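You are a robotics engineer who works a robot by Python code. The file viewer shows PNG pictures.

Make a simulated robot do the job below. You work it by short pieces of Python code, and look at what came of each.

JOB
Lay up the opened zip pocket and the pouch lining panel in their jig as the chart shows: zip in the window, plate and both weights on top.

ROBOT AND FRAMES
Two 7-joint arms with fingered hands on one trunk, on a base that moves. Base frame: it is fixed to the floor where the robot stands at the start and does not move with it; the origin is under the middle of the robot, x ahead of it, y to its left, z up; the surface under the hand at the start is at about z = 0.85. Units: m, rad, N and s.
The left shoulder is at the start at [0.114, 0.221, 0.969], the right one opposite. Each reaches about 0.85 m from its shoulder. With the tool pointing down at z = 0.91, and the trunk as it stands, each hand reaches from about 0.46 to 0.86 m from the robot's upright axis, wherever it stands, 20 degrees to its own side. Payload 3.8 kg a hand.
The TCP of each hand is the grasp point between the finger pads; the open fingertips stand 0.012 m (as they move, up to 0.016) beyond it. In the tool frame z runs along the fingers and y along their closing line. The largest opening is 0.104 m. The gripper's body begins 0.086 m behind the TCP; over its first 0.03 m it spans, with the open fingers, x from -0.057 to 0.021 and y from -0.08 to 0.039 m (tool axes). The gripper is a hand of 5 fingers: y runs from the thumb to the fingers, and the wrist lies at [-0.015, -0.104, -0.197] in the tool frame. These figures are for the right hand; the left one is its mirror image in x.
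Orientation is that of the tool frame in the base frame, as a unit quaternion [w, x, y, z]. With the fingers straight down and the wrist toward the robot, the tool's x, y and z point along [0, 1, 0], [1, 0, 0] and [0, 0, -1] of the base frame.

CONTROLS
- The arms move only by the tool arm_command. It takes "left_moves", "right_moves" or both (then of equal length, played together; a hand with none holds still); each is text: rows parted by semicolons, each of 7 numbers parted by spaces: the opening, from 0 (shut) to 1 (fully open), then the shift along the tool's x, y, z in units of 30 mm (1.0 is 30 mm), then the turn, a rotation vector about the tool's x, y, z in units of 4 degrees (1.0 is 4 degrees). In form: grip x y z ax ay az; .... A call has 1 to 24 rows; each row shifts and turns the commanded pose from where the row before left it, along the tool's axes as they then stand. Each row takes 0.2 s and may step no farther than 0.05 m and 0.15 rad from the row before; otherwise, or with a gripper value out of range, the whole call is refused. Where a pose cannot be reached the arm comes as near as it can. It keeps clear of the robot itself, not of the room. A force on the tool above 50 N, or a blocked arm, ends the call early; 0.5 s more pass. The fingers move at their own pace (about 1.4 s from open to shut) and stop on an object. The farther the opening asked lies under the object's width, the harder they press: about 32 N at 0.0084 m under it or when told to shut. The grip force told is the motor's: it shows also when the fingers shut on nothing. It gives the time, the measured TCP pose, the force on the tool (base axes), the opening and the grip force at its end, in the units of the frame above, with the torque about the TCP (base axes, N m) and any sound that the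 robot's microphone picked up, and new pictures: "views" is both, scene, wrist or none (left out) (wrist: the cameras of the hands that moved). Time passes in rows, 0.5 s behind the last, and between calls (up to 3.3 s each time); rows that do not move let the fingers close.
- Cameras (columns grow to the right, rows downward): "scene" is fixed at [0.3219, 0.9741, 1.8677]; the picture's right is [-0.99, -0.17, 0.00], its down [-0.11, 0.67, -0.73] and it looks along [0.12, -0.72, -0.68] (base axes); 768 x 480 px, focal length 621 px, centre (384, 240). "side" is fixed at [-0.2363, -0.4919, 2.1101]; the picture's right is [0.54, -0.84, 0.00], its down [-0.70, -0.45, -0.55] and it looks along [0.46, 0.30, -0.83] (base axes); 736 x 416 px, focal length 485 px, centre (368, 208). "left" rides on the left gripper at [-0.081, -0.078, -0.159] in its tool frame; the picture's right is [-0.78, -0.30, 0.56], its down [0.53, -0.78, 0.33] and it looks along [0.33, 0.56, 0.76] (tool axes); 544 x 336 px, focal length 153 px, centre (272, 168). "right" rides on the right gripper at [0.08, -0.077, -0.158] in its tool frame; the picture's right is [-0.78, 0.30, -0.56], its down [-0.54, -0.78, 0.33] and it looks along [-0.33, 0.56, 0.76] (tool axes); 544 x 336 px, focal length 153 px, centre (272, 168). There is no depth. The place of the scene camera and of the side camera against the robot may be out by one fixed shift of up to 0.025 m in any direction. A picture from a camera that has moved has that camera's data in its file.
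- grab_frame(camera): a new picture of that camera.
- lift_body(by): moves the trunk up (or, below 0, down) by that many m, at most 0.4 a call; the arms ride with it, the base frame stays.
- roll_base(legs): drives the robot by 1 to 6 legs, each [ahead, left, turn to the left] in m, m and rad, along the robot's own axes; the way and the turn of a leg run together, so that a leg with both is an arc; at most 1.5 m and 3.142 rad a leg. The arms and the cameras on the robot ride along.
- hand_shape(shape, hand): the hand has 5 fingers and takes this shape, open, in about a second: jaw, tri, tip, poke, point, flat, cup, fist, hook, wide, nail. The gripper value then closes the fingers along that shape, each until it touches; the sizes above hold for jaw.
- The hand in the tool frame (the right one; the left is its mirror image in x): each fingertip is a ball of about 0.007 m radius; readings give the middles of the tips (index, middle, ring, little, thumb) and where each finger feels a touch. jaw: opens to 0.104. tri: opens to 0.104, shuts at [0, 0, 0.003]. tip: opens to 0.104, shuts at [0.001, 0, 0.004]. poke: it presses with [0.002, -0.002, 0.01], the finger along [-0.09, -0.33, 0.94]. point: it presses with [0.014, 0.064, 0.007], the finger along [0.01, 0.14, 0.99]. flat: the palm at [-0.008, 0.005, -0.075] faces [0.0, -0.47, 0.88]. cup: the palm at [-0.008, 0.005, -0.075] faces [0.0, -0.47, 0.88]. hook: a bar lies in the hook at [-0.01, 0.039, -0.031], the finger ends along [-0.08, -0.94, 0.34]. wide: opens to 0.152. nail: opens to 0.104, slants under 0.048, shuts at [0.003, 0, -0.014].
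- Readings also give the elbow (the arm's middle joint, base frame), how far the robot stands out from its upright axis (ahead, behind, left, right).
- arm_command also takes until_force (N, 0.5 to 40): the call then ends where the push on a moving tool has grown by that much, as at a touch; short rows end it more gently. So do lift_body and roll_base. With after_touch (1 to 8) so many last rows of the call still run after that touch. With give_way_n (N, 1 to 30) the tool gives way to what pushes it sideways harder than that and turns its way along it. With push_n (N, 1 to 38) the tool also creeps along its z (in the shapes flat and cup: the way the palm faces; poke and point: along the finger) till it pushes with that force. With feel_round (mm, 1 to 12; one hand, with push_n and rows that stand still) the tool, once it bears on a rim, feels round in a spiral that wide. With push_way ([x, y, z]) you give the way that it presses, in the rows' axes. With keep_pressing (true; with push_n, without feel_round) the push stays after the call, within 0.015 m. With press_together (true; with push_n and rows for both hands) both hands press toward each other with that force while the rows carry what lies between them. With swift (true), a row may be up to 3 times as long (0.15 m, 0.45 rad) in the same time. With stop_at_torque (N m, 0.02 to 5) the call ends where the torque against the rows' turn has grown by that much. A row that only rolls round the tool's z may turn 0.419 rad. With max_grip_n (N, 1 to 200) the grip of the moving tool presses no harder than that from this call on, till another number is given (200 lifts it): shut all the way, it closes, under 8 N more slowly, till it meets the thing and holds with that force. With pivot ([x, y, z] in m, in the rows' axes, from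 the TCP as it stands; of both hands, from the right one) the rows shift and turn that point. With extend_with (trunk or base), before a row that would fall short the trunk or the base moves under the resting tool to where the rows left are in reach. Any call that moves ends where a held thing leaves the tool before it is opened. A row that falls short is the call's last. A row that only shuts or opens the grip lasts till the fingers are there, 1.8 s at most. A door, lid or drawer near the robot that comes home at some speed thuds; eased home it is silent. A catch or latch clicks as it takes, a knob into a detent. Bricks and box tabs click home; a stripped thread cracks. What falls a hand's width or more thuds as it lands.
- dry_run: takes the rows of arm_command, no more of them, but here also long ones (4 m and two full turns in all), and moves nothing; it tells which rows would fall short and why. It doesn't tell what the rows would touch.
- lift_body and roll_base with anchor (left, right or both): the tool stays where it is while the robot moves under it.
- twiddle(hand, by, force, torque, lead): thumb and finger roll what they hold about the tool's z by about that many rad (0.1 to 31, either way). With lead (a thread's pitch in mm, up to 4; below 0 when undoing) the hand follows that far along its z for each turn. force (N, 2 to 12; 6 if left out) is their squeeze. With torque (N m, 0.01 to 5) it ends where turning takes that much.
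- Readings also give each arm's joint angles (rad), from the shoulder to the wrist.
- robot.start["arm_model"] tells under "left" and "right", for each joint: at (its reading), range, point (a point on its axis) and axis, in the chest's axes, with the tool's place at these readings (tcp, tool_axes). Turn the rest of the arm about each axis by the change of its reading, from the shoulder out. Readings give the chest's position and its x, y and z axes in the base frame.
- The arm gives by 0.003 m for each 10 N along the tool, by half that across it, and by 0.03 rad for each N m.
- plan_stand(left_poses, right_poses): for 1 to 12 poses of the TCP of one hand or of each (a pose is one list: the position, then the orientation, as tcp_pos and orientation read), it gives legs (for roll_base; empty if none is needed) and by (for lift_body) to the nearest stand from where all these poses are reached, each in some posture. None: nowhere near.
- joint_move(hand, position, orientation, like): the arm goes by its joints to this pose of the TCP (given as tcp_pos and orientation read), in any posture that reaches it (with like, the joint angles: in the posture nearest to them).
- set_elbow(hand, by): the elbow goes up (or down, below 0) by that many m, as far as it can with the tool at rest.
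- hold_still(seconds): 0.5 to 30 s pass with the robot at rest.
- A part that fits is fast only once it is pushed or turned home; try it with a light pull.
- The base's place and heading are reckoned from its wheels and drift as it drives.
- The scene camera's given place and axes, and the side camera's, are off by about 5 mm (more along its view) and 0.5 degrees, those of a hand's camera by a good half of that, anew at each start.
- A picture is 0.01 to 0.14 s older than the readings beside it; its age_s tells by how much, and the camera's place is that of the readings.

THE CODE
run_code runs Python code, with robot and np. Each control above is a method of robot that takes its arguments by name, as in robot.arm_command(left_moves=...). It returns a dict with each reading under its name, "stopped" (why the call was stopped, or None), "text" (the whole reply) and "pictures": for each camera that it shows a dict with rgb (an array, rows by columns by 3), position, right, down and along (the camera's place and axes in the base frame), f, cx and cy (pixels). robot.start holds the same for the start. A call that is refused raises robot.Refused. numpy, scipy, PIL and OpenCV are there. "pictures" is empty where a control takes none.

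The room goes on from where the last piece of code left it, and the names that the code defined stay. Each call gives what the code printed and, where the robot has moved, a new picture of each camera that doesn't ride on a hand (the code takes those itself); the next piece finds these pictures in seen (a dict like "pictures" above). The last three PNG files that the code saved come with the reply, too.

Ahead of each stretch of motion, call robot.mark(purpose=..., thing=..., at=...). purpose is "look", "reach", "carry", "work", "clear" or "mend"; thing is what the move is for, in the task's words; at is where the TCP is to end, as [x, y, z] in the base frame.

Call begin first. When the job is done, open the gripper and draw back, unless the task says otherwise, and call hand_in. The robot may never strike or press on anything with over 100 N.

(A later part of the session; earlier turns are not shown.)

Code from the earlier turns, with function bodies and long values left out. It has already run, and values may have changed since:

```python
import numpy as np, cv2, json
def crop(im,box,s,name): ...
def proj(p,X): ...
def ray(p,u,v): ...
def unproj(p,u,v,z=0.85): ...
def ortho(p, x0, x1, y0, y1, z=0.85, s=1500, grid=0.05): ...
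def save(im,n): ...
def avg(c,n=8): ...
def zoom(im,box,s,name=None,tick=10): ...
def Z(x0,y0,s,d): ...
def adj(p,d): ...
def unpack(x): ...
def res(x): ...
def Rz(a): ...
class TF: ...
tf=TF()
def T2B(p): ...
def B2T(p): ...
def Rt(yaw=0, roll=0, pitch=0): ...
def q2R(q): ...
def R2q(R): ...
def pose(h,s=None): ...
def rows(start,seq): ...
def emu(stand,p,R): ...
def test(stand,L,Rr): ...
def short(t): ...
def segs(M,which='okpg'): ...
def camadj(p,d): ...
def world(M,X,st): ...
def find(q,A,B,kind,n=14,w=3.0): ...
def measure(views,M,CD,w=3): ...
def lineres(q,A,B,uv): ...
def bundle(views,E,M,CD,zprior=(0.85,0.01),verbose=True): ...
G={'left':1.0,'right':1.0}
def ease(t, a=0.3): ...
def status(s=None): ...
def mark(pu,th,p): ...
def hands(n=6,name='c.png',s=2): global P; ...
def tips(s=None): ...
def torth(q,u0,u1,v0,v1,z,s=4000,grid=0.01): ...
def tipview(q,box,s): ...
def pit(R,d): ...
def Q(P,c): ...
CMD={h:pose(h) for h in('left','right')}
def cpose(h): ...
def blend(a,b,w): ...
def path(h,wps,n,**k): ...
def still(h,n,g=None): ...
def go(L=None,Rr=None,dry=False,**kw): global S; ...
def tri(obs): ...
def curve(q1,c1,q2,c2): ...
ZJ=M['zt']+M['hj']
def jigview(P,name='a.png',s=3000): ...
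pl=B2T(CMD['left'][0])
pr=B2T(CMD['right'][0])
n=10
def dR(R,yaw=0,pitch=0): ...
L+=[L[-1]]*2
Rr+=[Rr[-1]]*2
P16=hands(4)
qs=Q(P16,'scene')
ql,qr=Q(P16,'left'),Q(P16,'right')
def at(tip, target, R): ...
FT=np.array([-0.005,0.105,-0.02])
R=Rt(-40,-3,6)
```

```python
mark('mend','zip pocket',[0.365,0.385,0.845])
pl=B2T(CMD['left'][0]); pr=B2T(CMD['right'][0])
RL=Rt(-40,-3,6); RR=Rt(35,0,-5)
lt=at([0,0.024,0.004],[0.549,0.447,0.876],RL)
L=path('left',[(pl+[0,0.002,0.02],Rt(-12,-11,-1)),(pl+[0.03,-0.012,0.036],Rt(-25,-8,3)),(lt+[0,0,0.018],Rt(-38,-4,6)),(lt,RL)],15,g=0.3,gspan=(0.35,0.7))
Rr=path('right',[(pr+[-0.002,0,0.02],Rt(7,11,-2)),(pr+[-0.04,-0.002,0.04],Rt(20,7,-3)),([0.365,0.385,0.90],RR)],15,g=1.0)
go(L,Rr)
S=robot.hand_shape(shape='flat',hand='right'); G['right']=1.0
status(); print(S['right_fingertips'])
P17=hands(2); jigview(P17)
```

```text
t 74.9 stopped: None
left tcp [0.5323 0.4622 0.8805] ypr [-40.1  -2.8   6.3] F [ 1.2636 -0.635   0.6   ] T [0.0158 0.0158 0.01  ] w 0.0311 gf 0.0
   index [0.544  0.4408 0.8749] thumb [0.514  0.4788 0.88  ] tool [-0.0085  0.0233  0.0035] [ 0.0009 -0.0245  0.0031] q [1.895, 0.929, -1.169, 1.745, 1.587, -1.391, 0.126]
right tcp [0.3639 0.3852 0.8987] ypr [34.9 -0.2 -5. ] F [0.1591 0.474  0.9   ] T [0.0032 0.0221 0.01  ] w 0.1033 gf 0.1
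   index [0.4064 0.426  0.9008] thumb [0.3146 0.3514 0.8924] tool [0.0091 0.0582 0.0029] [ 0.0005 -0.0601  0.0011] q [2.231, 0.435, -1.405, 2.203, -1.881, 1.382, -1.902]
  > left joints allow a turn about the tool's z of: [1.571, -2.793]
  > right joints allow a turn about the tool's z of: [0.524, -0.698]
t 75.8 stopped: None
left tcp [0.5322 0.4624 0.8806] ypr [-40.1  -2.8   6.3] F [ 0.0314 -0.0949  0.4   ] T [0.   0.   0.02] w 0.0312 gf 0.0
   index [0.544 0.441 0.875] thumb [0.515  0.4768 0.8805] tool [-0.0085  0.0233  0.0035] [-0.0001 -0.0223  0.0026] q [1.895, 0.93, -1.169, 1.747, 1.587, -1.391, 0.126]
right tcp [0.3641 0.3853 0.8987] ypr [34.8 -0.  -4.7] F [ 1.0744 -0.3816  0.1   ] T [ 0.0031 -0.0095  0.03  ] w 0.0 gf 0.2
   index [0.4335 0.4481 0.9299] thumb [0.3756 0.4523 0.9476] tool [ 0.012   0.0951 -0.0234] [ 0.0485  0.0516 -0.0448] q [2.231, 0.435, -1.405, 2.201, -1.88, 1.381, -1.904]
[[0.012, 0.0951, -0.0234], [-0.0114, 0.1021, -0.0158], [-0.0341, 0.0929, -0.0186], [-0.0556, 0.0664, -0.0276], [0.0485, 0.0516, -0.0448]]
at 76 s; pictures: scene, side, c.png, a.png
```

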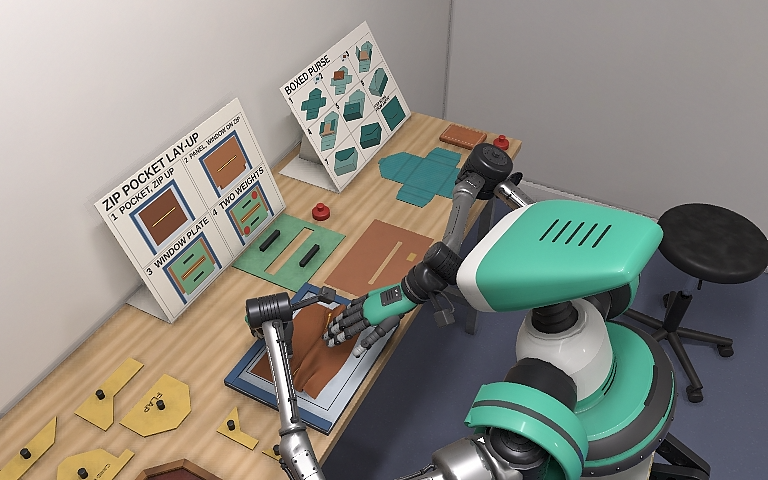

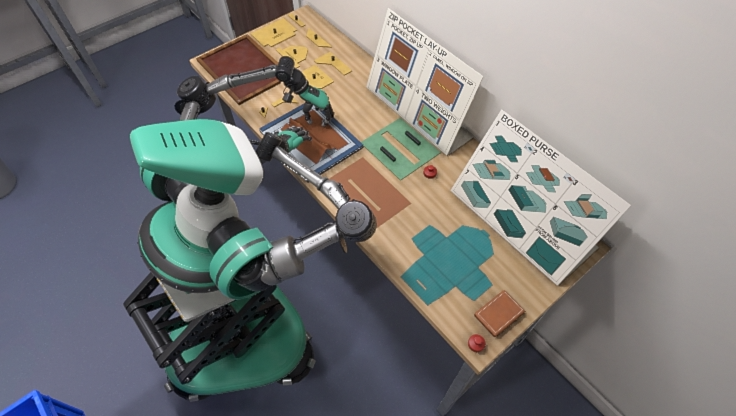

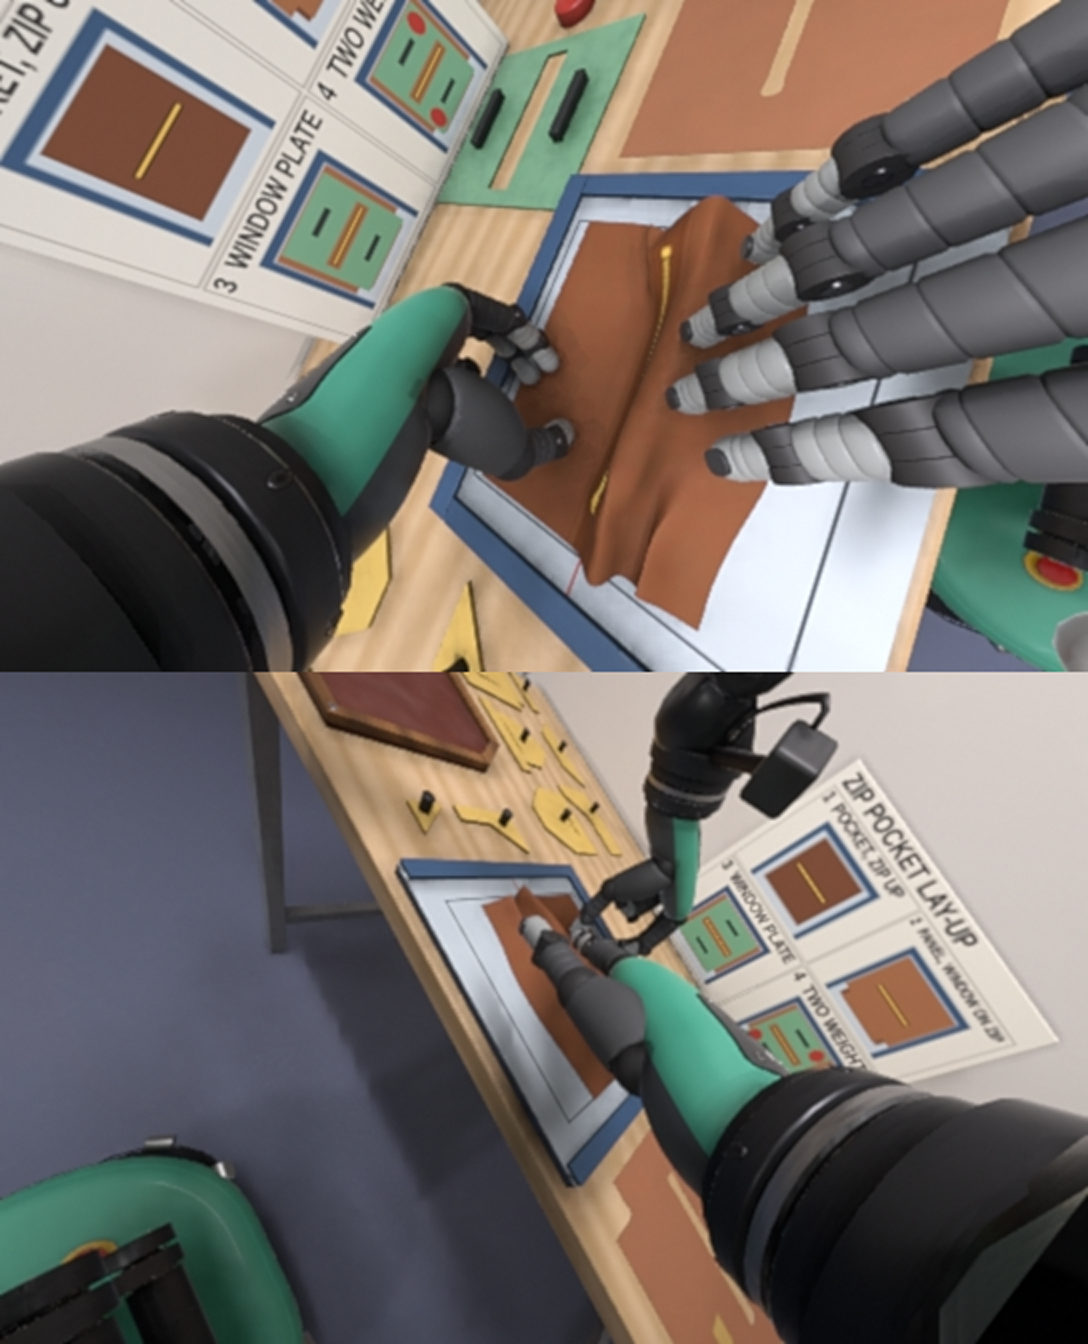

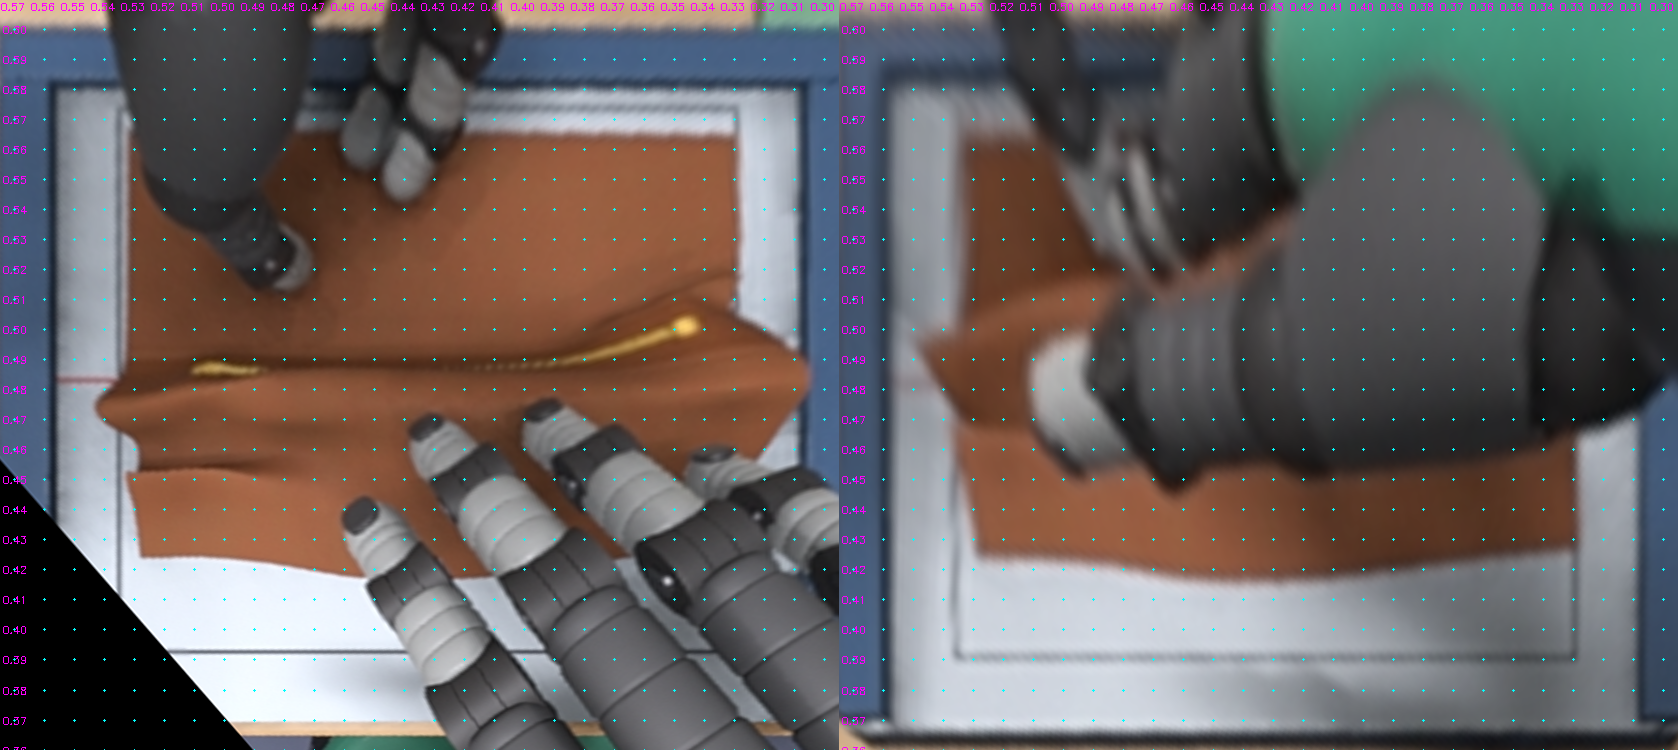

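```python
MT=np.array([-0.0114,0.1021,-0.0158])
RR=Rt(35,2.5,-11); RL=Rt(-40,-3,-0.3)
rt=at(MT,[0.447,0.455,0.8755],RR); lt=B2T(CMD['left'][0])*[1,1,0]+[0.001,0,0.877]
mark('mend','zip pocket',rt+[-0.04,0,-0.005])
L=path('left',[(lt,RL)],6); Rr=path('right',[(rt,RR)],6)
go(L,Rr)
go(still('left',6),still('right',6),push_n=5,push_way=[0,-0.1,1]); print(S['right_fingertips'])
P18=hands(2); jigview(P18)
```

```text
t 77.5 stopped: None
left tcp [0.5329 0.4616 0.8751] ypr [-40.1  -3.   -0.1] F [-0.3156  0.3169  0.1   ] T [ 0.0158 -0.0158  0.    ] w 0.0312 gf 0.0
   index [0.5452 0.44   0.8721] thumb [0.5157 0.4758 0.8725] tool [-0.0085  0.0233  0.0035] [-0.0001 -0.0223  0.0026] q [1.833, 1.011, -1.14, 1.831, 1.571, -1.26, 0.127]
right tcp [0.3594 0.4085 0.8401] ypr [ 35.    2.7 -11. ] F [ 0.2534  0.1892 -1.4   ] T [0.0158 0.0158 0.01  ] w 0.0 gf 0.1
   index [0.4257 0.4663 0.8789] thumb [0.3752 0.4665 0.8994] tool [ 0.0112  0.0932 -0.0209] [ 0.0412  0.0563 -0.0475] q [2.122, 0.401, -1.546, 2.292, -2.206, 1.3, -1.709]
  > left joints allow a turn about the tool's z of: [1.92, -3.142]
  > right joints allow a turn about the tool's z of: [5.411, -0.873]
t 79.2 stopped: None
left tcp [0.5328 0.4603 0.8743] ypr [-40.2  -2.9  -0.5] F [0.6966 0.4413 4.    ] T [-0.0032 -0.0221 -0.06  ] w 0.0316 gf 0.0
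   index [0.545  0.4386 0.8714] thumb [0.5142 0.4761 0.871 ] tool [-0.0085  0.0233  0.0035] [ 0.0002 -0.0244  0.0031] q [1.827, 1.012, -1.138, 1.834, 1.567, -1.251, 0.127]
right tcp [0.3606 0.4103 0.8296] ypr [ 35.1   2.7 -11.3] F [-0.8858 -0.188   1.7   ] T [ 0.0598 -0.1487 -0.01  ] w 0.0 gf 0.1
   index [0.4267 0.4686 0.8692] thumb [0.376  0.4682 0.8891] tool [ 0.0115  0.0936 -0.0212] [ 0.0412  0.0563 -0.0475] q [2.105, 0.398, -1.573, 2.297, -2.25, 1.295, -1.689]
  > left_mean force: [0.31, 0.14, 4.42]
  > right_mean force: [-0.49, -0.25, 0.71]
  > left joints allow a turn about the tool's z of: [1.92, -3.142]
  > right joints allow a turn about the tool's z of: [5.236, -0.873]
[[0.0115, 0.0936, -0.0212], [-0.0109, 0.1058, -0.02], [-0.0337, 0.0983, -0.0238], [-0.0553, 0.0753, -0.0352], [0.0412, 0.0563, -0.0475]]
at 79 s; pictures: scene, side, c.png, a.png
```

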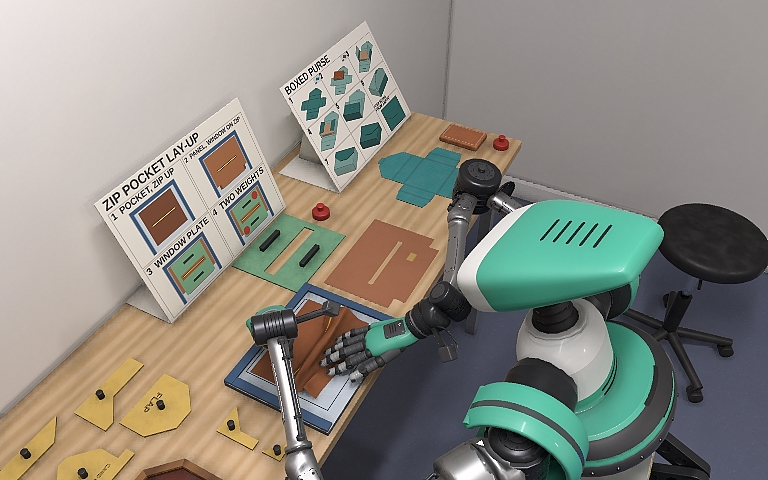

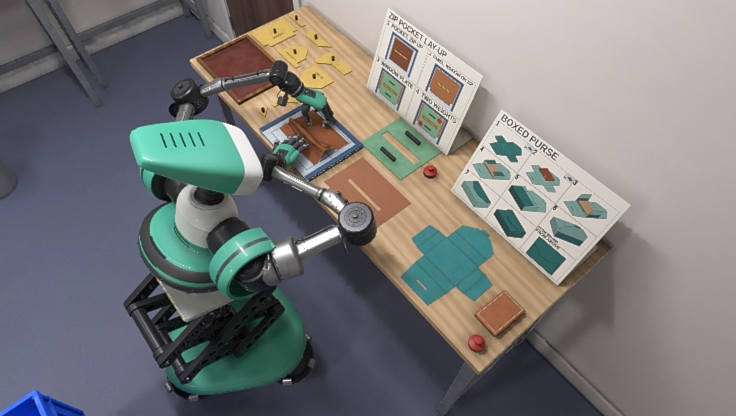

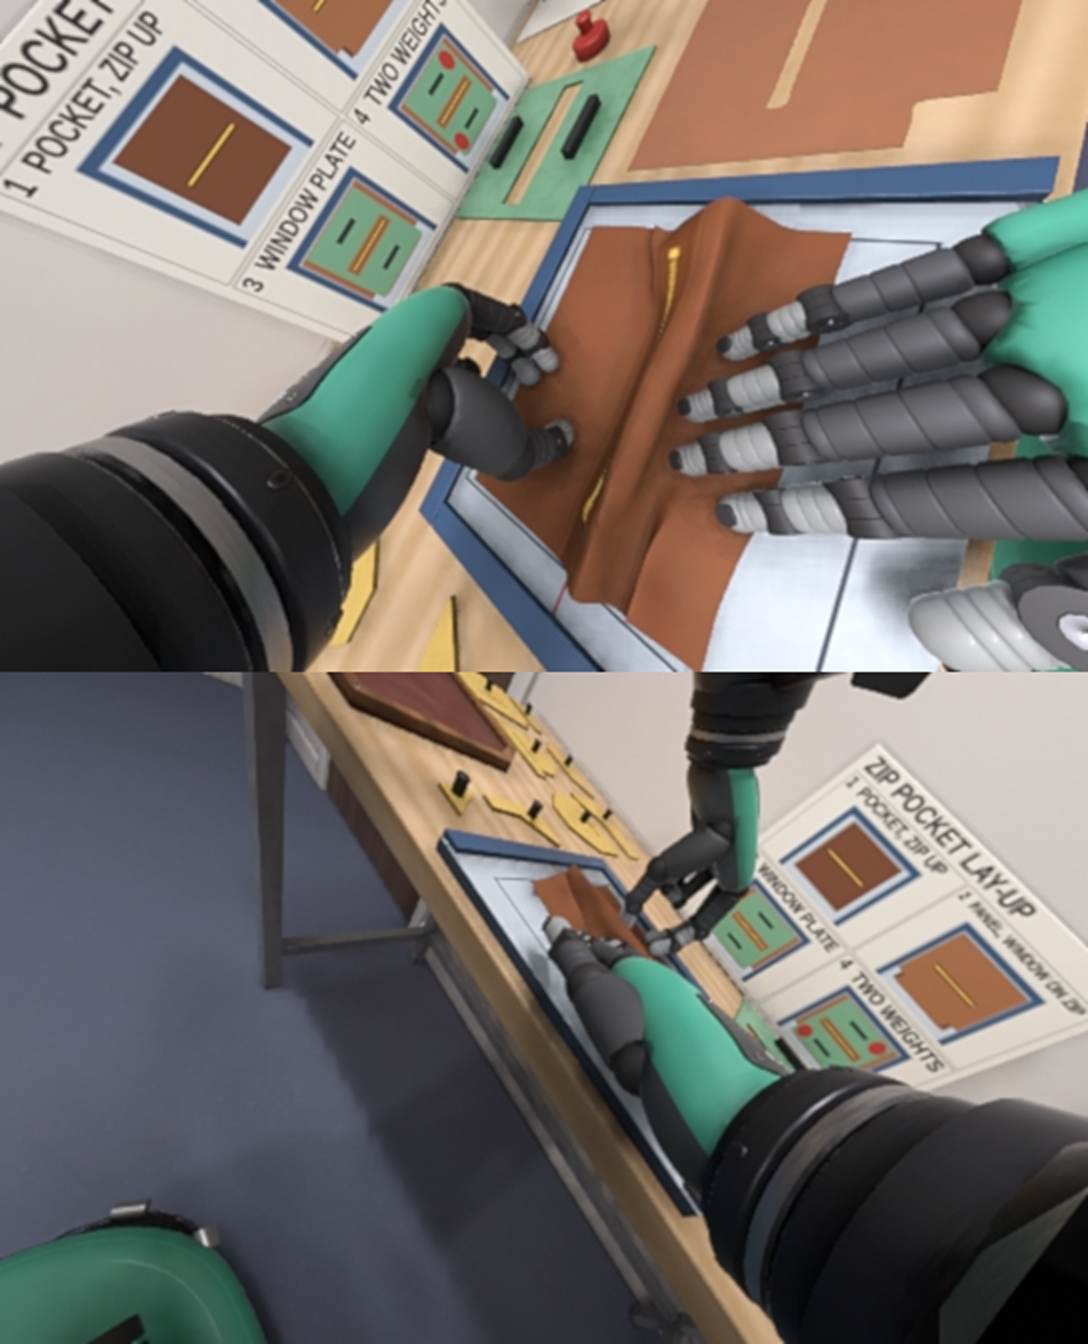

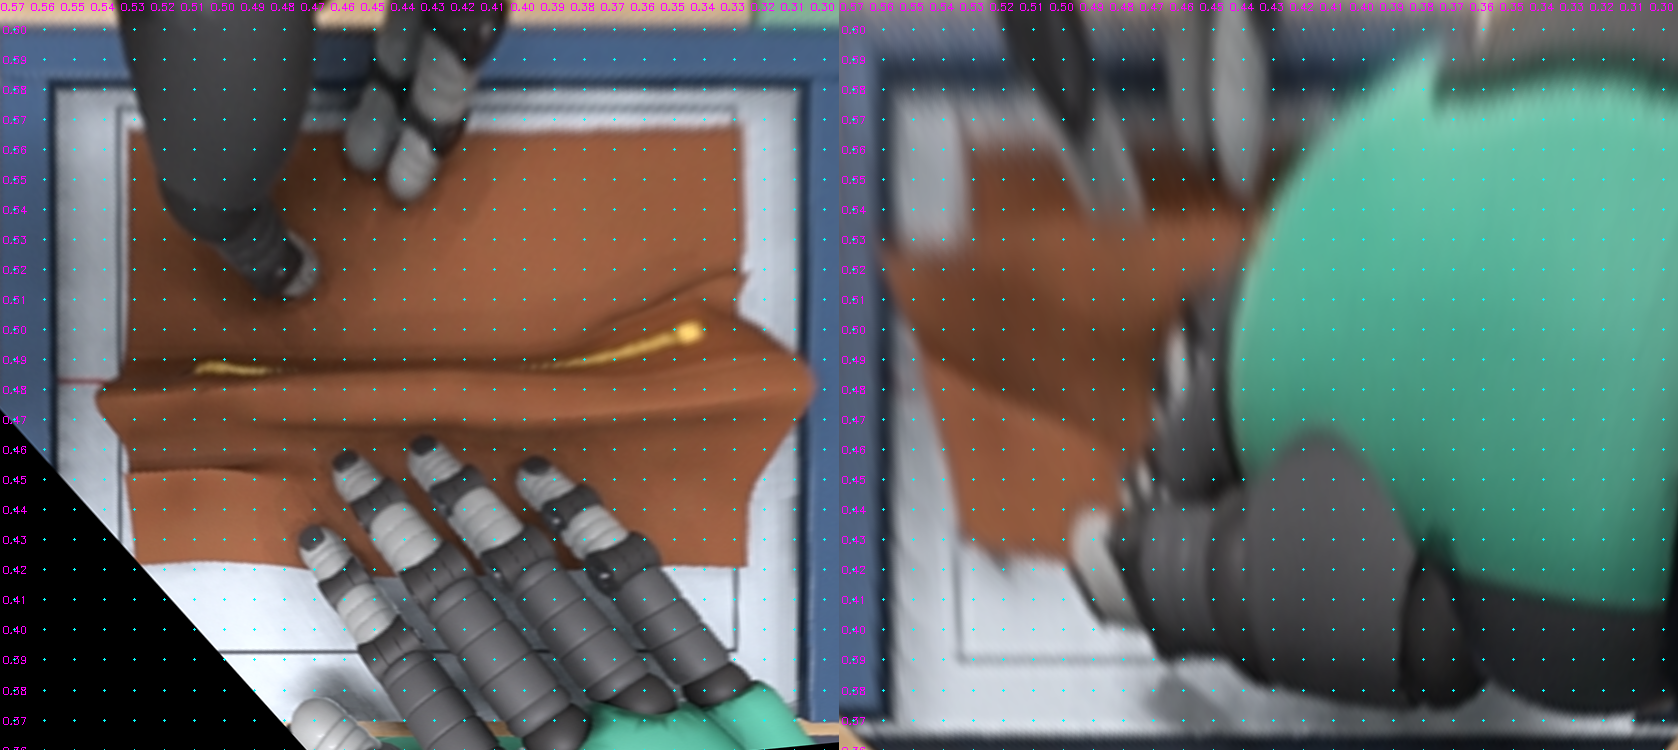

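```python
CMD['right']=(pose('right')[0]+[0,0,-0.0006],CMD['right'][1])
pr=B2T(CMD['right'][0]); mark('mend','zip pocket',pr+[-0.04,0,0])
Rr=still('right',2)+path('right',[(pr+[-0.040,0.002,0],CMD['right'][1])],12)
go(still('left',14),Rr,push_n=5,push_way=[0,-0.1,1]); print(S['right_fingertips'])
P19=hands(2); jigview(P19)
```

```text
t 82.6 stopped: None
left tcp [0.5321 0.4626 0.8728] ypr [-40.2  -2.9  -0.5] F [0.1899 0.0629 5.6   ] T [-0.0317 -0.0316  0.02  ] w 0.0238 gf 1.6
   index [0.539  0.446  0.8705] thumb [0.5193 0.4719 0.8718] tool [-0.0081  0.016   0.0028] [-0.0011 -0.0158  0.0009] q [1.822, 1.014, -1.136, 1.836, 1.566, -1.25, 0.126]
right tcp [0.3227 0.4108 0.8268] ypr [ 34.4   2.5 -12.1] F [ 4.4894 -0.5149  6.4   ] T [ 0.2742 -0.4464 -0.24  ] w 0.0 gf 0.0
   index [0.3909 0.4691 0.8712] thumb [0.3382 0.4681 0.8868] tool [ 0.0116  0.0964 -0.0243] [ 0.0412  0.0563 -0.0475] q [2.112, 0.34, -1.567, 2.381, -2.279, 1.393, -1.571]
  > right_touch: [-, [-0.0113, 0.1053, -0.0129], -, -, -]
  > left joints allow a turn about the tool's z of: [1.92, -3.316]
  > right joints allow a turn about the tool's z of: [5.411, -0.873]
[[0.0116, 0.0964, -0.0243], [-0.0109, 0.1058, -0.02], [-0.0322, 0.0973, -0.0228], [-0.0553, 0.0753, -0.0352], [0.0412, 0.0563, -0.0475]]
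at 83 s; pictures: scene, side, c.png, a.png
```

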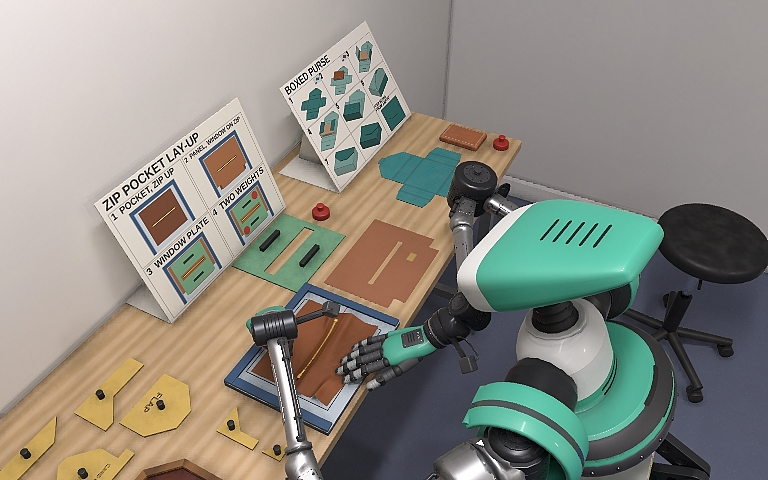

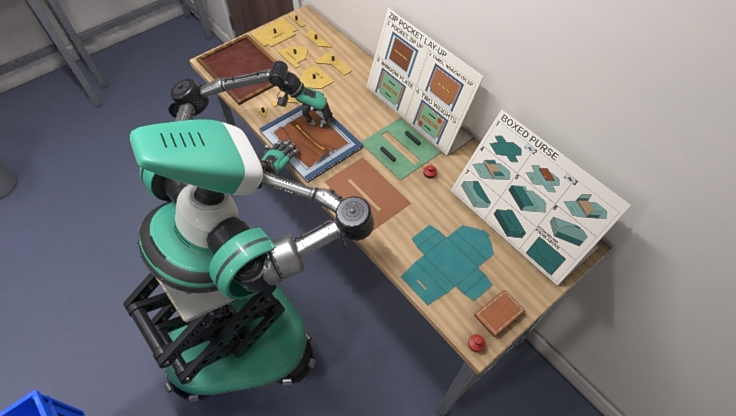

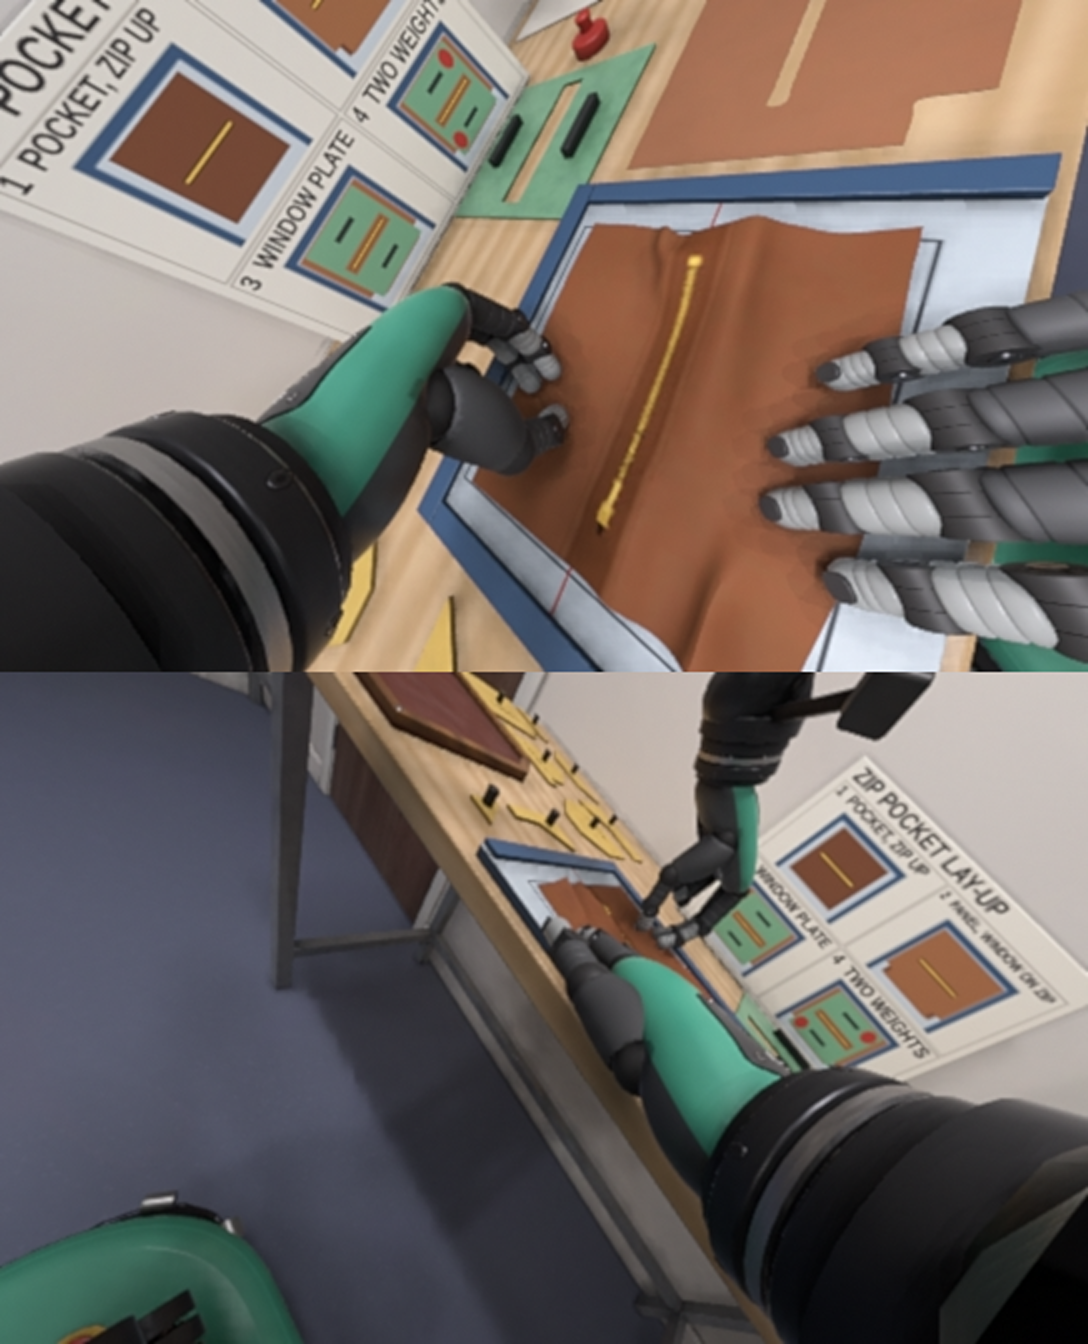

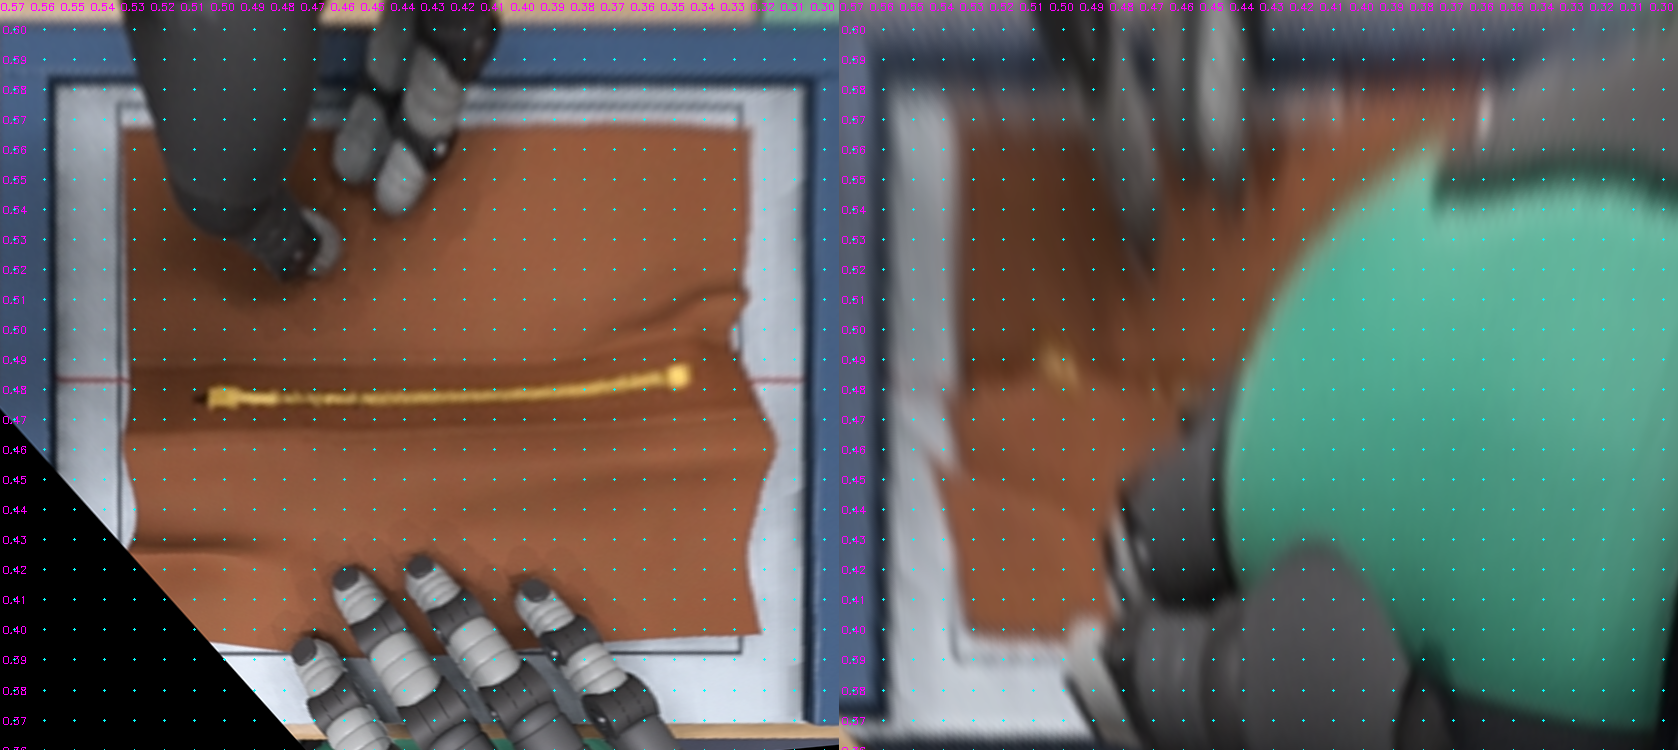

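```python
MT=np.array([-0.0109,0.1058,-0.02]); RR=Rt(35,2,-11)
CMD['right']=blend(CMD['right'],pose('right'),0.0)
pr=B2T(CMD['right'][0]); pl=B2T(CMD['left'][0]); print(pl,pr,B2T(pose('right')[0]+pose('right')[1]@MT))
rt=at(MT,[0.452,0.514,0.8725],RR)
mark('mend','zip pocket',rt)
Rr=path('right',[(pr+[0.004,0.003,0.014],RR),(rt+[-0.004,-0.004,0.012],RR),(rt,RR)],12)
L=still('left',3)+path('left',[(pl+[0.0068,0.0038,0],CMD['left'][1])],6); L+=[L[-1]]*3
go(L,Rr)
P20=hands(2); jigview(P20)
```

```text
[0.5325 0.4619 0.8713] [0.3211 0.4129 0.8254] [0.4119 0.4563 0.868 ]
t 86.2 stopped: None
left tcp [0.5365 0.4629 0.8737] ypr [-40.   -3.   -0.1] F [-2.6933 -2.6826  6.6   ] T [0.0034 0.117  0.06  ] w 0.0229 gf 0.4
   index [0.5438 0.4464 0.8698] thumb [0.5208 0.4709 0.8707] tool [-0.0077  0.0162  0.0043] [-0.0038 -0.0171  0.0032] q [1.824, 1.004, -1.134, 1.81, 1.571, -1.258, 0.11]
right tcp [0.3613 0.4666 0.8313] ypr [ 35.    2.1 -10.9] F [-0.855  -0.5991  0.7   ] T [-0.0127 -0.0253  0.01  ] w 0.0 gf 0.1
   index [0.4293 0.5265 0.8738] thumb [0.3769 0.5252 0.89  ] tool [ 0.0116  0.0964 -0.0243] [ 0.0412  0.0563 -0.0475] q [2.11, 0.19, -1.567, 2.114, -2.239, 1.318, -1.679]
  > left joints allow a turn about the tool's z of: [1.745, -3.142]
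  > right joints allow a turn about the tool's z of: [5.411, -0.873]
at 86 s; pictures: scene, side, c.png, a.png
```

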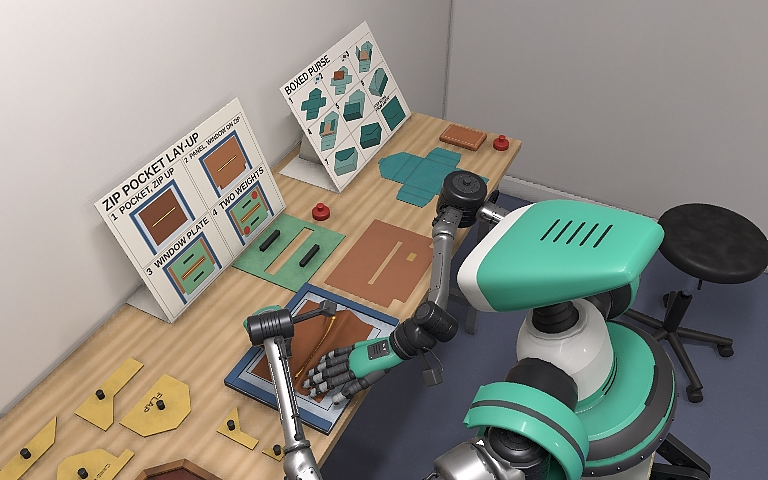

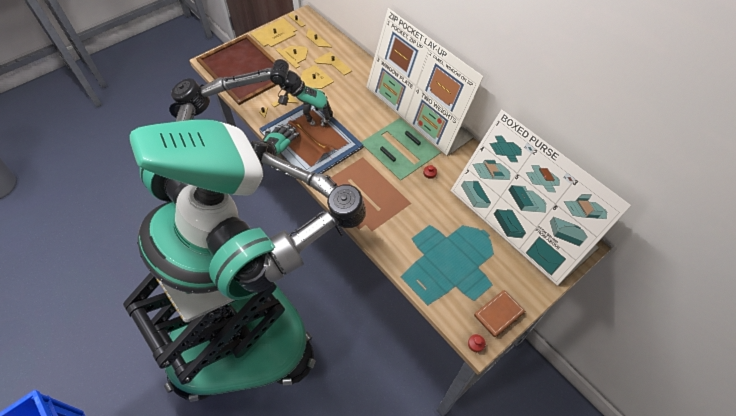

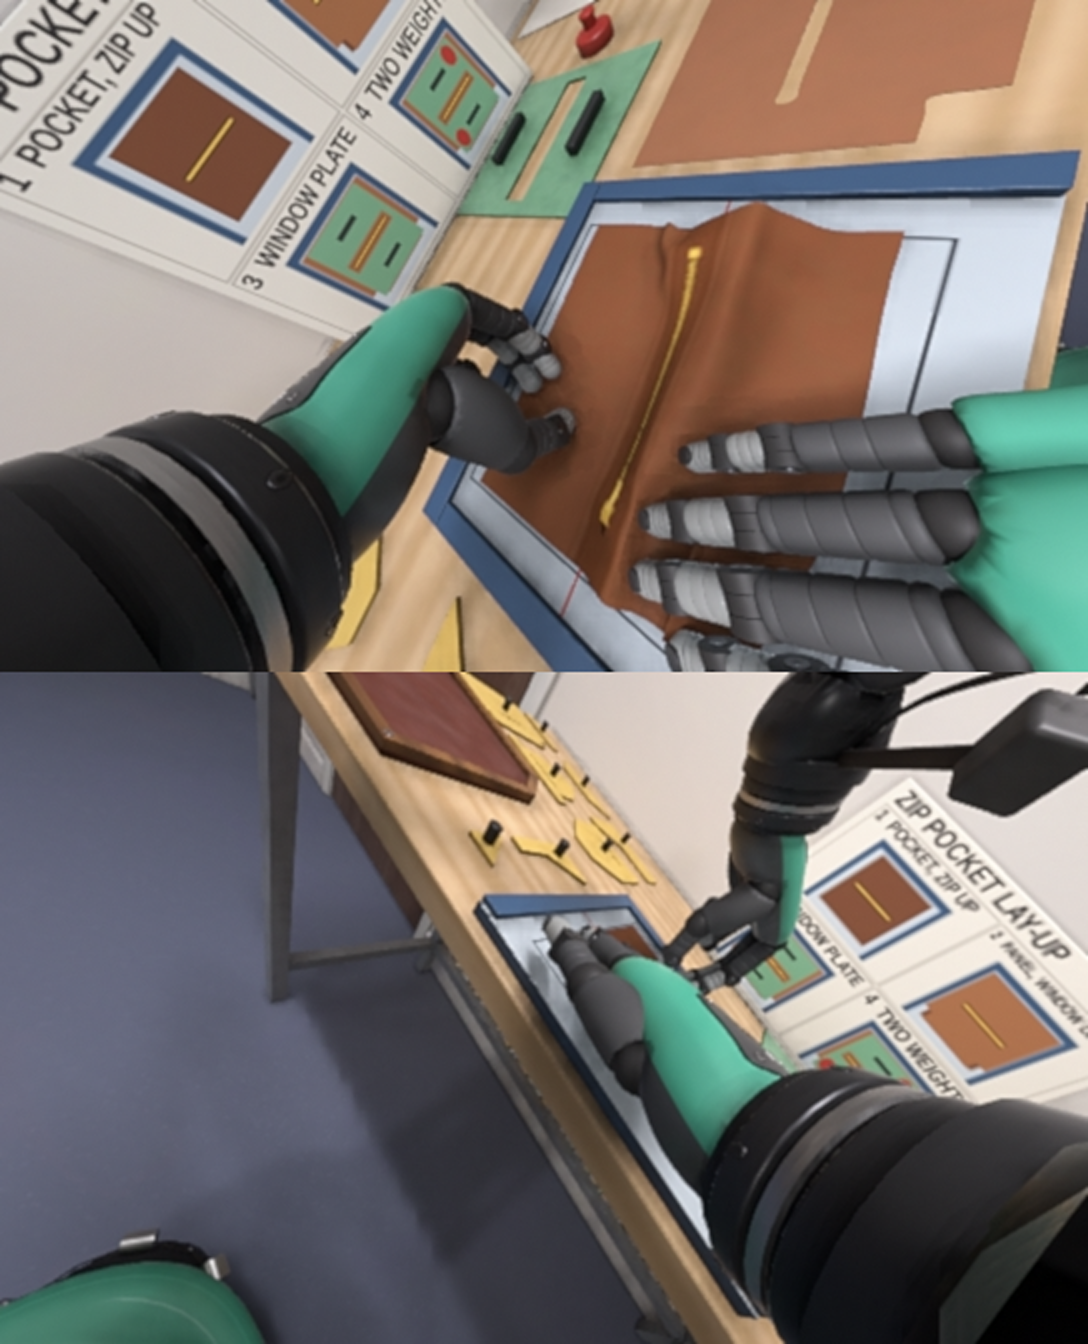

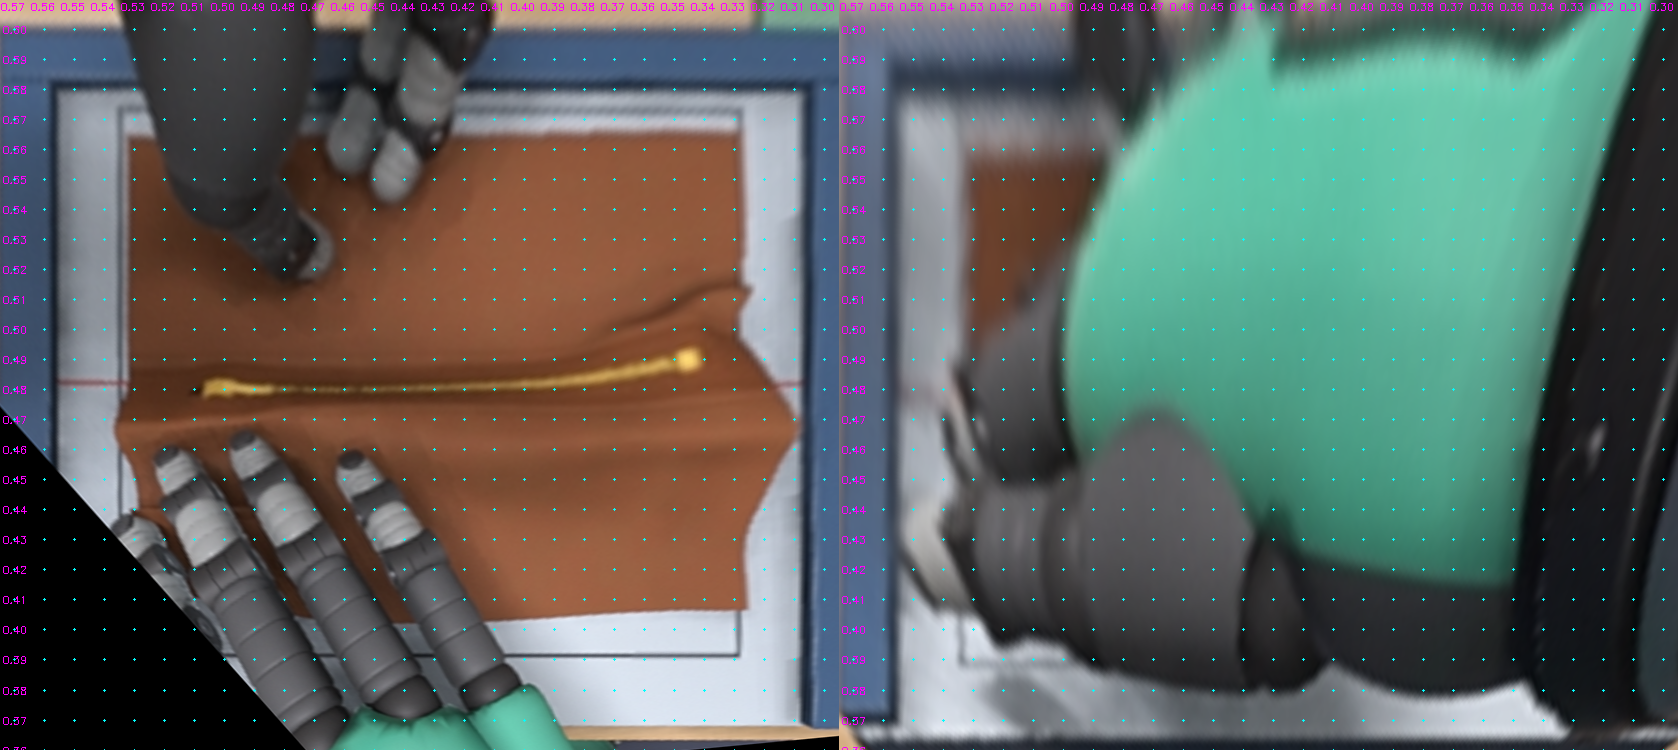

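```python
mark('mend','zip pocket',B2T(CMD['right'][0])+[-0.035,0,0])
pr=B2T(CMD['right'][0])+[0,0,-0.003]
Rr=path('right',[(pr,CMD['right'][1])],1)*4
Rr+=path('right',[(pr+[-0.036,0.002,0],CMD['right'][1])],12,start=Rr[-1][1:])
go(None,Rr,push_n=5,push_way=[0,-0.2,1])
P21=hands(2)
S=robot.hold_still(seconds=15); status()
P22=hands(2)
save(np.hstack([torth(Q(p,'left'),0.36,0.61,0.295,0.575,ZJ,3000) for p in(P21,P22)]),'a.png')
save(np.hstack([torth(Q(p,'scene'),0.36,0.61,0.295,0.575,ZJ,3000) for p in(P21,P22)]),'b.png')
```

```text
t 89.6 stopped: None
left tcp [0.5366 0.4629 0.8738] ypr [-40.   -3.1   0. ] F [-3.2302 -2.3336  6.7   ] T [0.0319 0.1581 0.06  ] w 0.0229 gf 0.6
   index [0.5439 0.4465 0.8699] thumb [0.5196 0.4724 0.8716] tool [-0.0077  0.0162  0.0043] [-0.0036 -0.0191  0.0024] q [1.826, 1.004, -1.134, 1.81, 1.571, -1.26, 0.112]
right tcp [0.3287 0.4684 0.8276] ypr [ 34.4   2.3 -11.9] F [ 7.3669 -0.6155  4.6   ] T [ 0.2239 -0.3262 -0.25  ] w 0.0 gf 0.1
   index [0.3969 0.527  0.8717] thumb [0.3442 0.526  0.8873] tool [ 0.0116  0.0964 -0.0243] [ 0.0412  0.0563 -0.0475] q [2.115, 0.14, -1.571, 2.182, -2.278, 1.398, -1.569]
  > right joints allow a turn about the tool's z of: [5.411, -0.873]
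t 104.6 stopped: None
left tcp [0.5363 0.4632 0.8739] ypr [-40.   -3.1   0. ] F [-2.3444 -2.1457  5.8   ] T [0.0288 0.1675 0.08  ] w 0.0232 gf 0.6
   index [0.5436 0.4467 0.87  ] thumb [0.5193 0.4726 0.8717] tool [-0.0077  0.0162  0.0043] [-0.0036 -0.0191  0.0024] q [1.826, 1.004, -1.134, 1.808, 1.571, -1.26, 0.112]
right tcp [0.3262 0.469  0.8283] ypr [ 34.6   2.1 -12. ] F [4.3668 1.4459 5.6   ] T [ 0.2585 -0.399  -0.16  ] w 0.0 gf 0.1
   index [0.3939 0.5279 0.8726] thumb [0.3412 0.5268 0.888 ] tool [ 0.0116  0.0964 -0.0243] [ 0.0412  0.0563 -0.0475] q [2.115, 0.14, -1.571, 2.187, -2.278, 1.398, -1.569]
  > left_mean force: [-3.46, -0.54, 6.34]
  > right_mean force: [3.61, -1.55, 6.37]
at 105 s; pictures: scene, side, c.png, a.png, b.png
```

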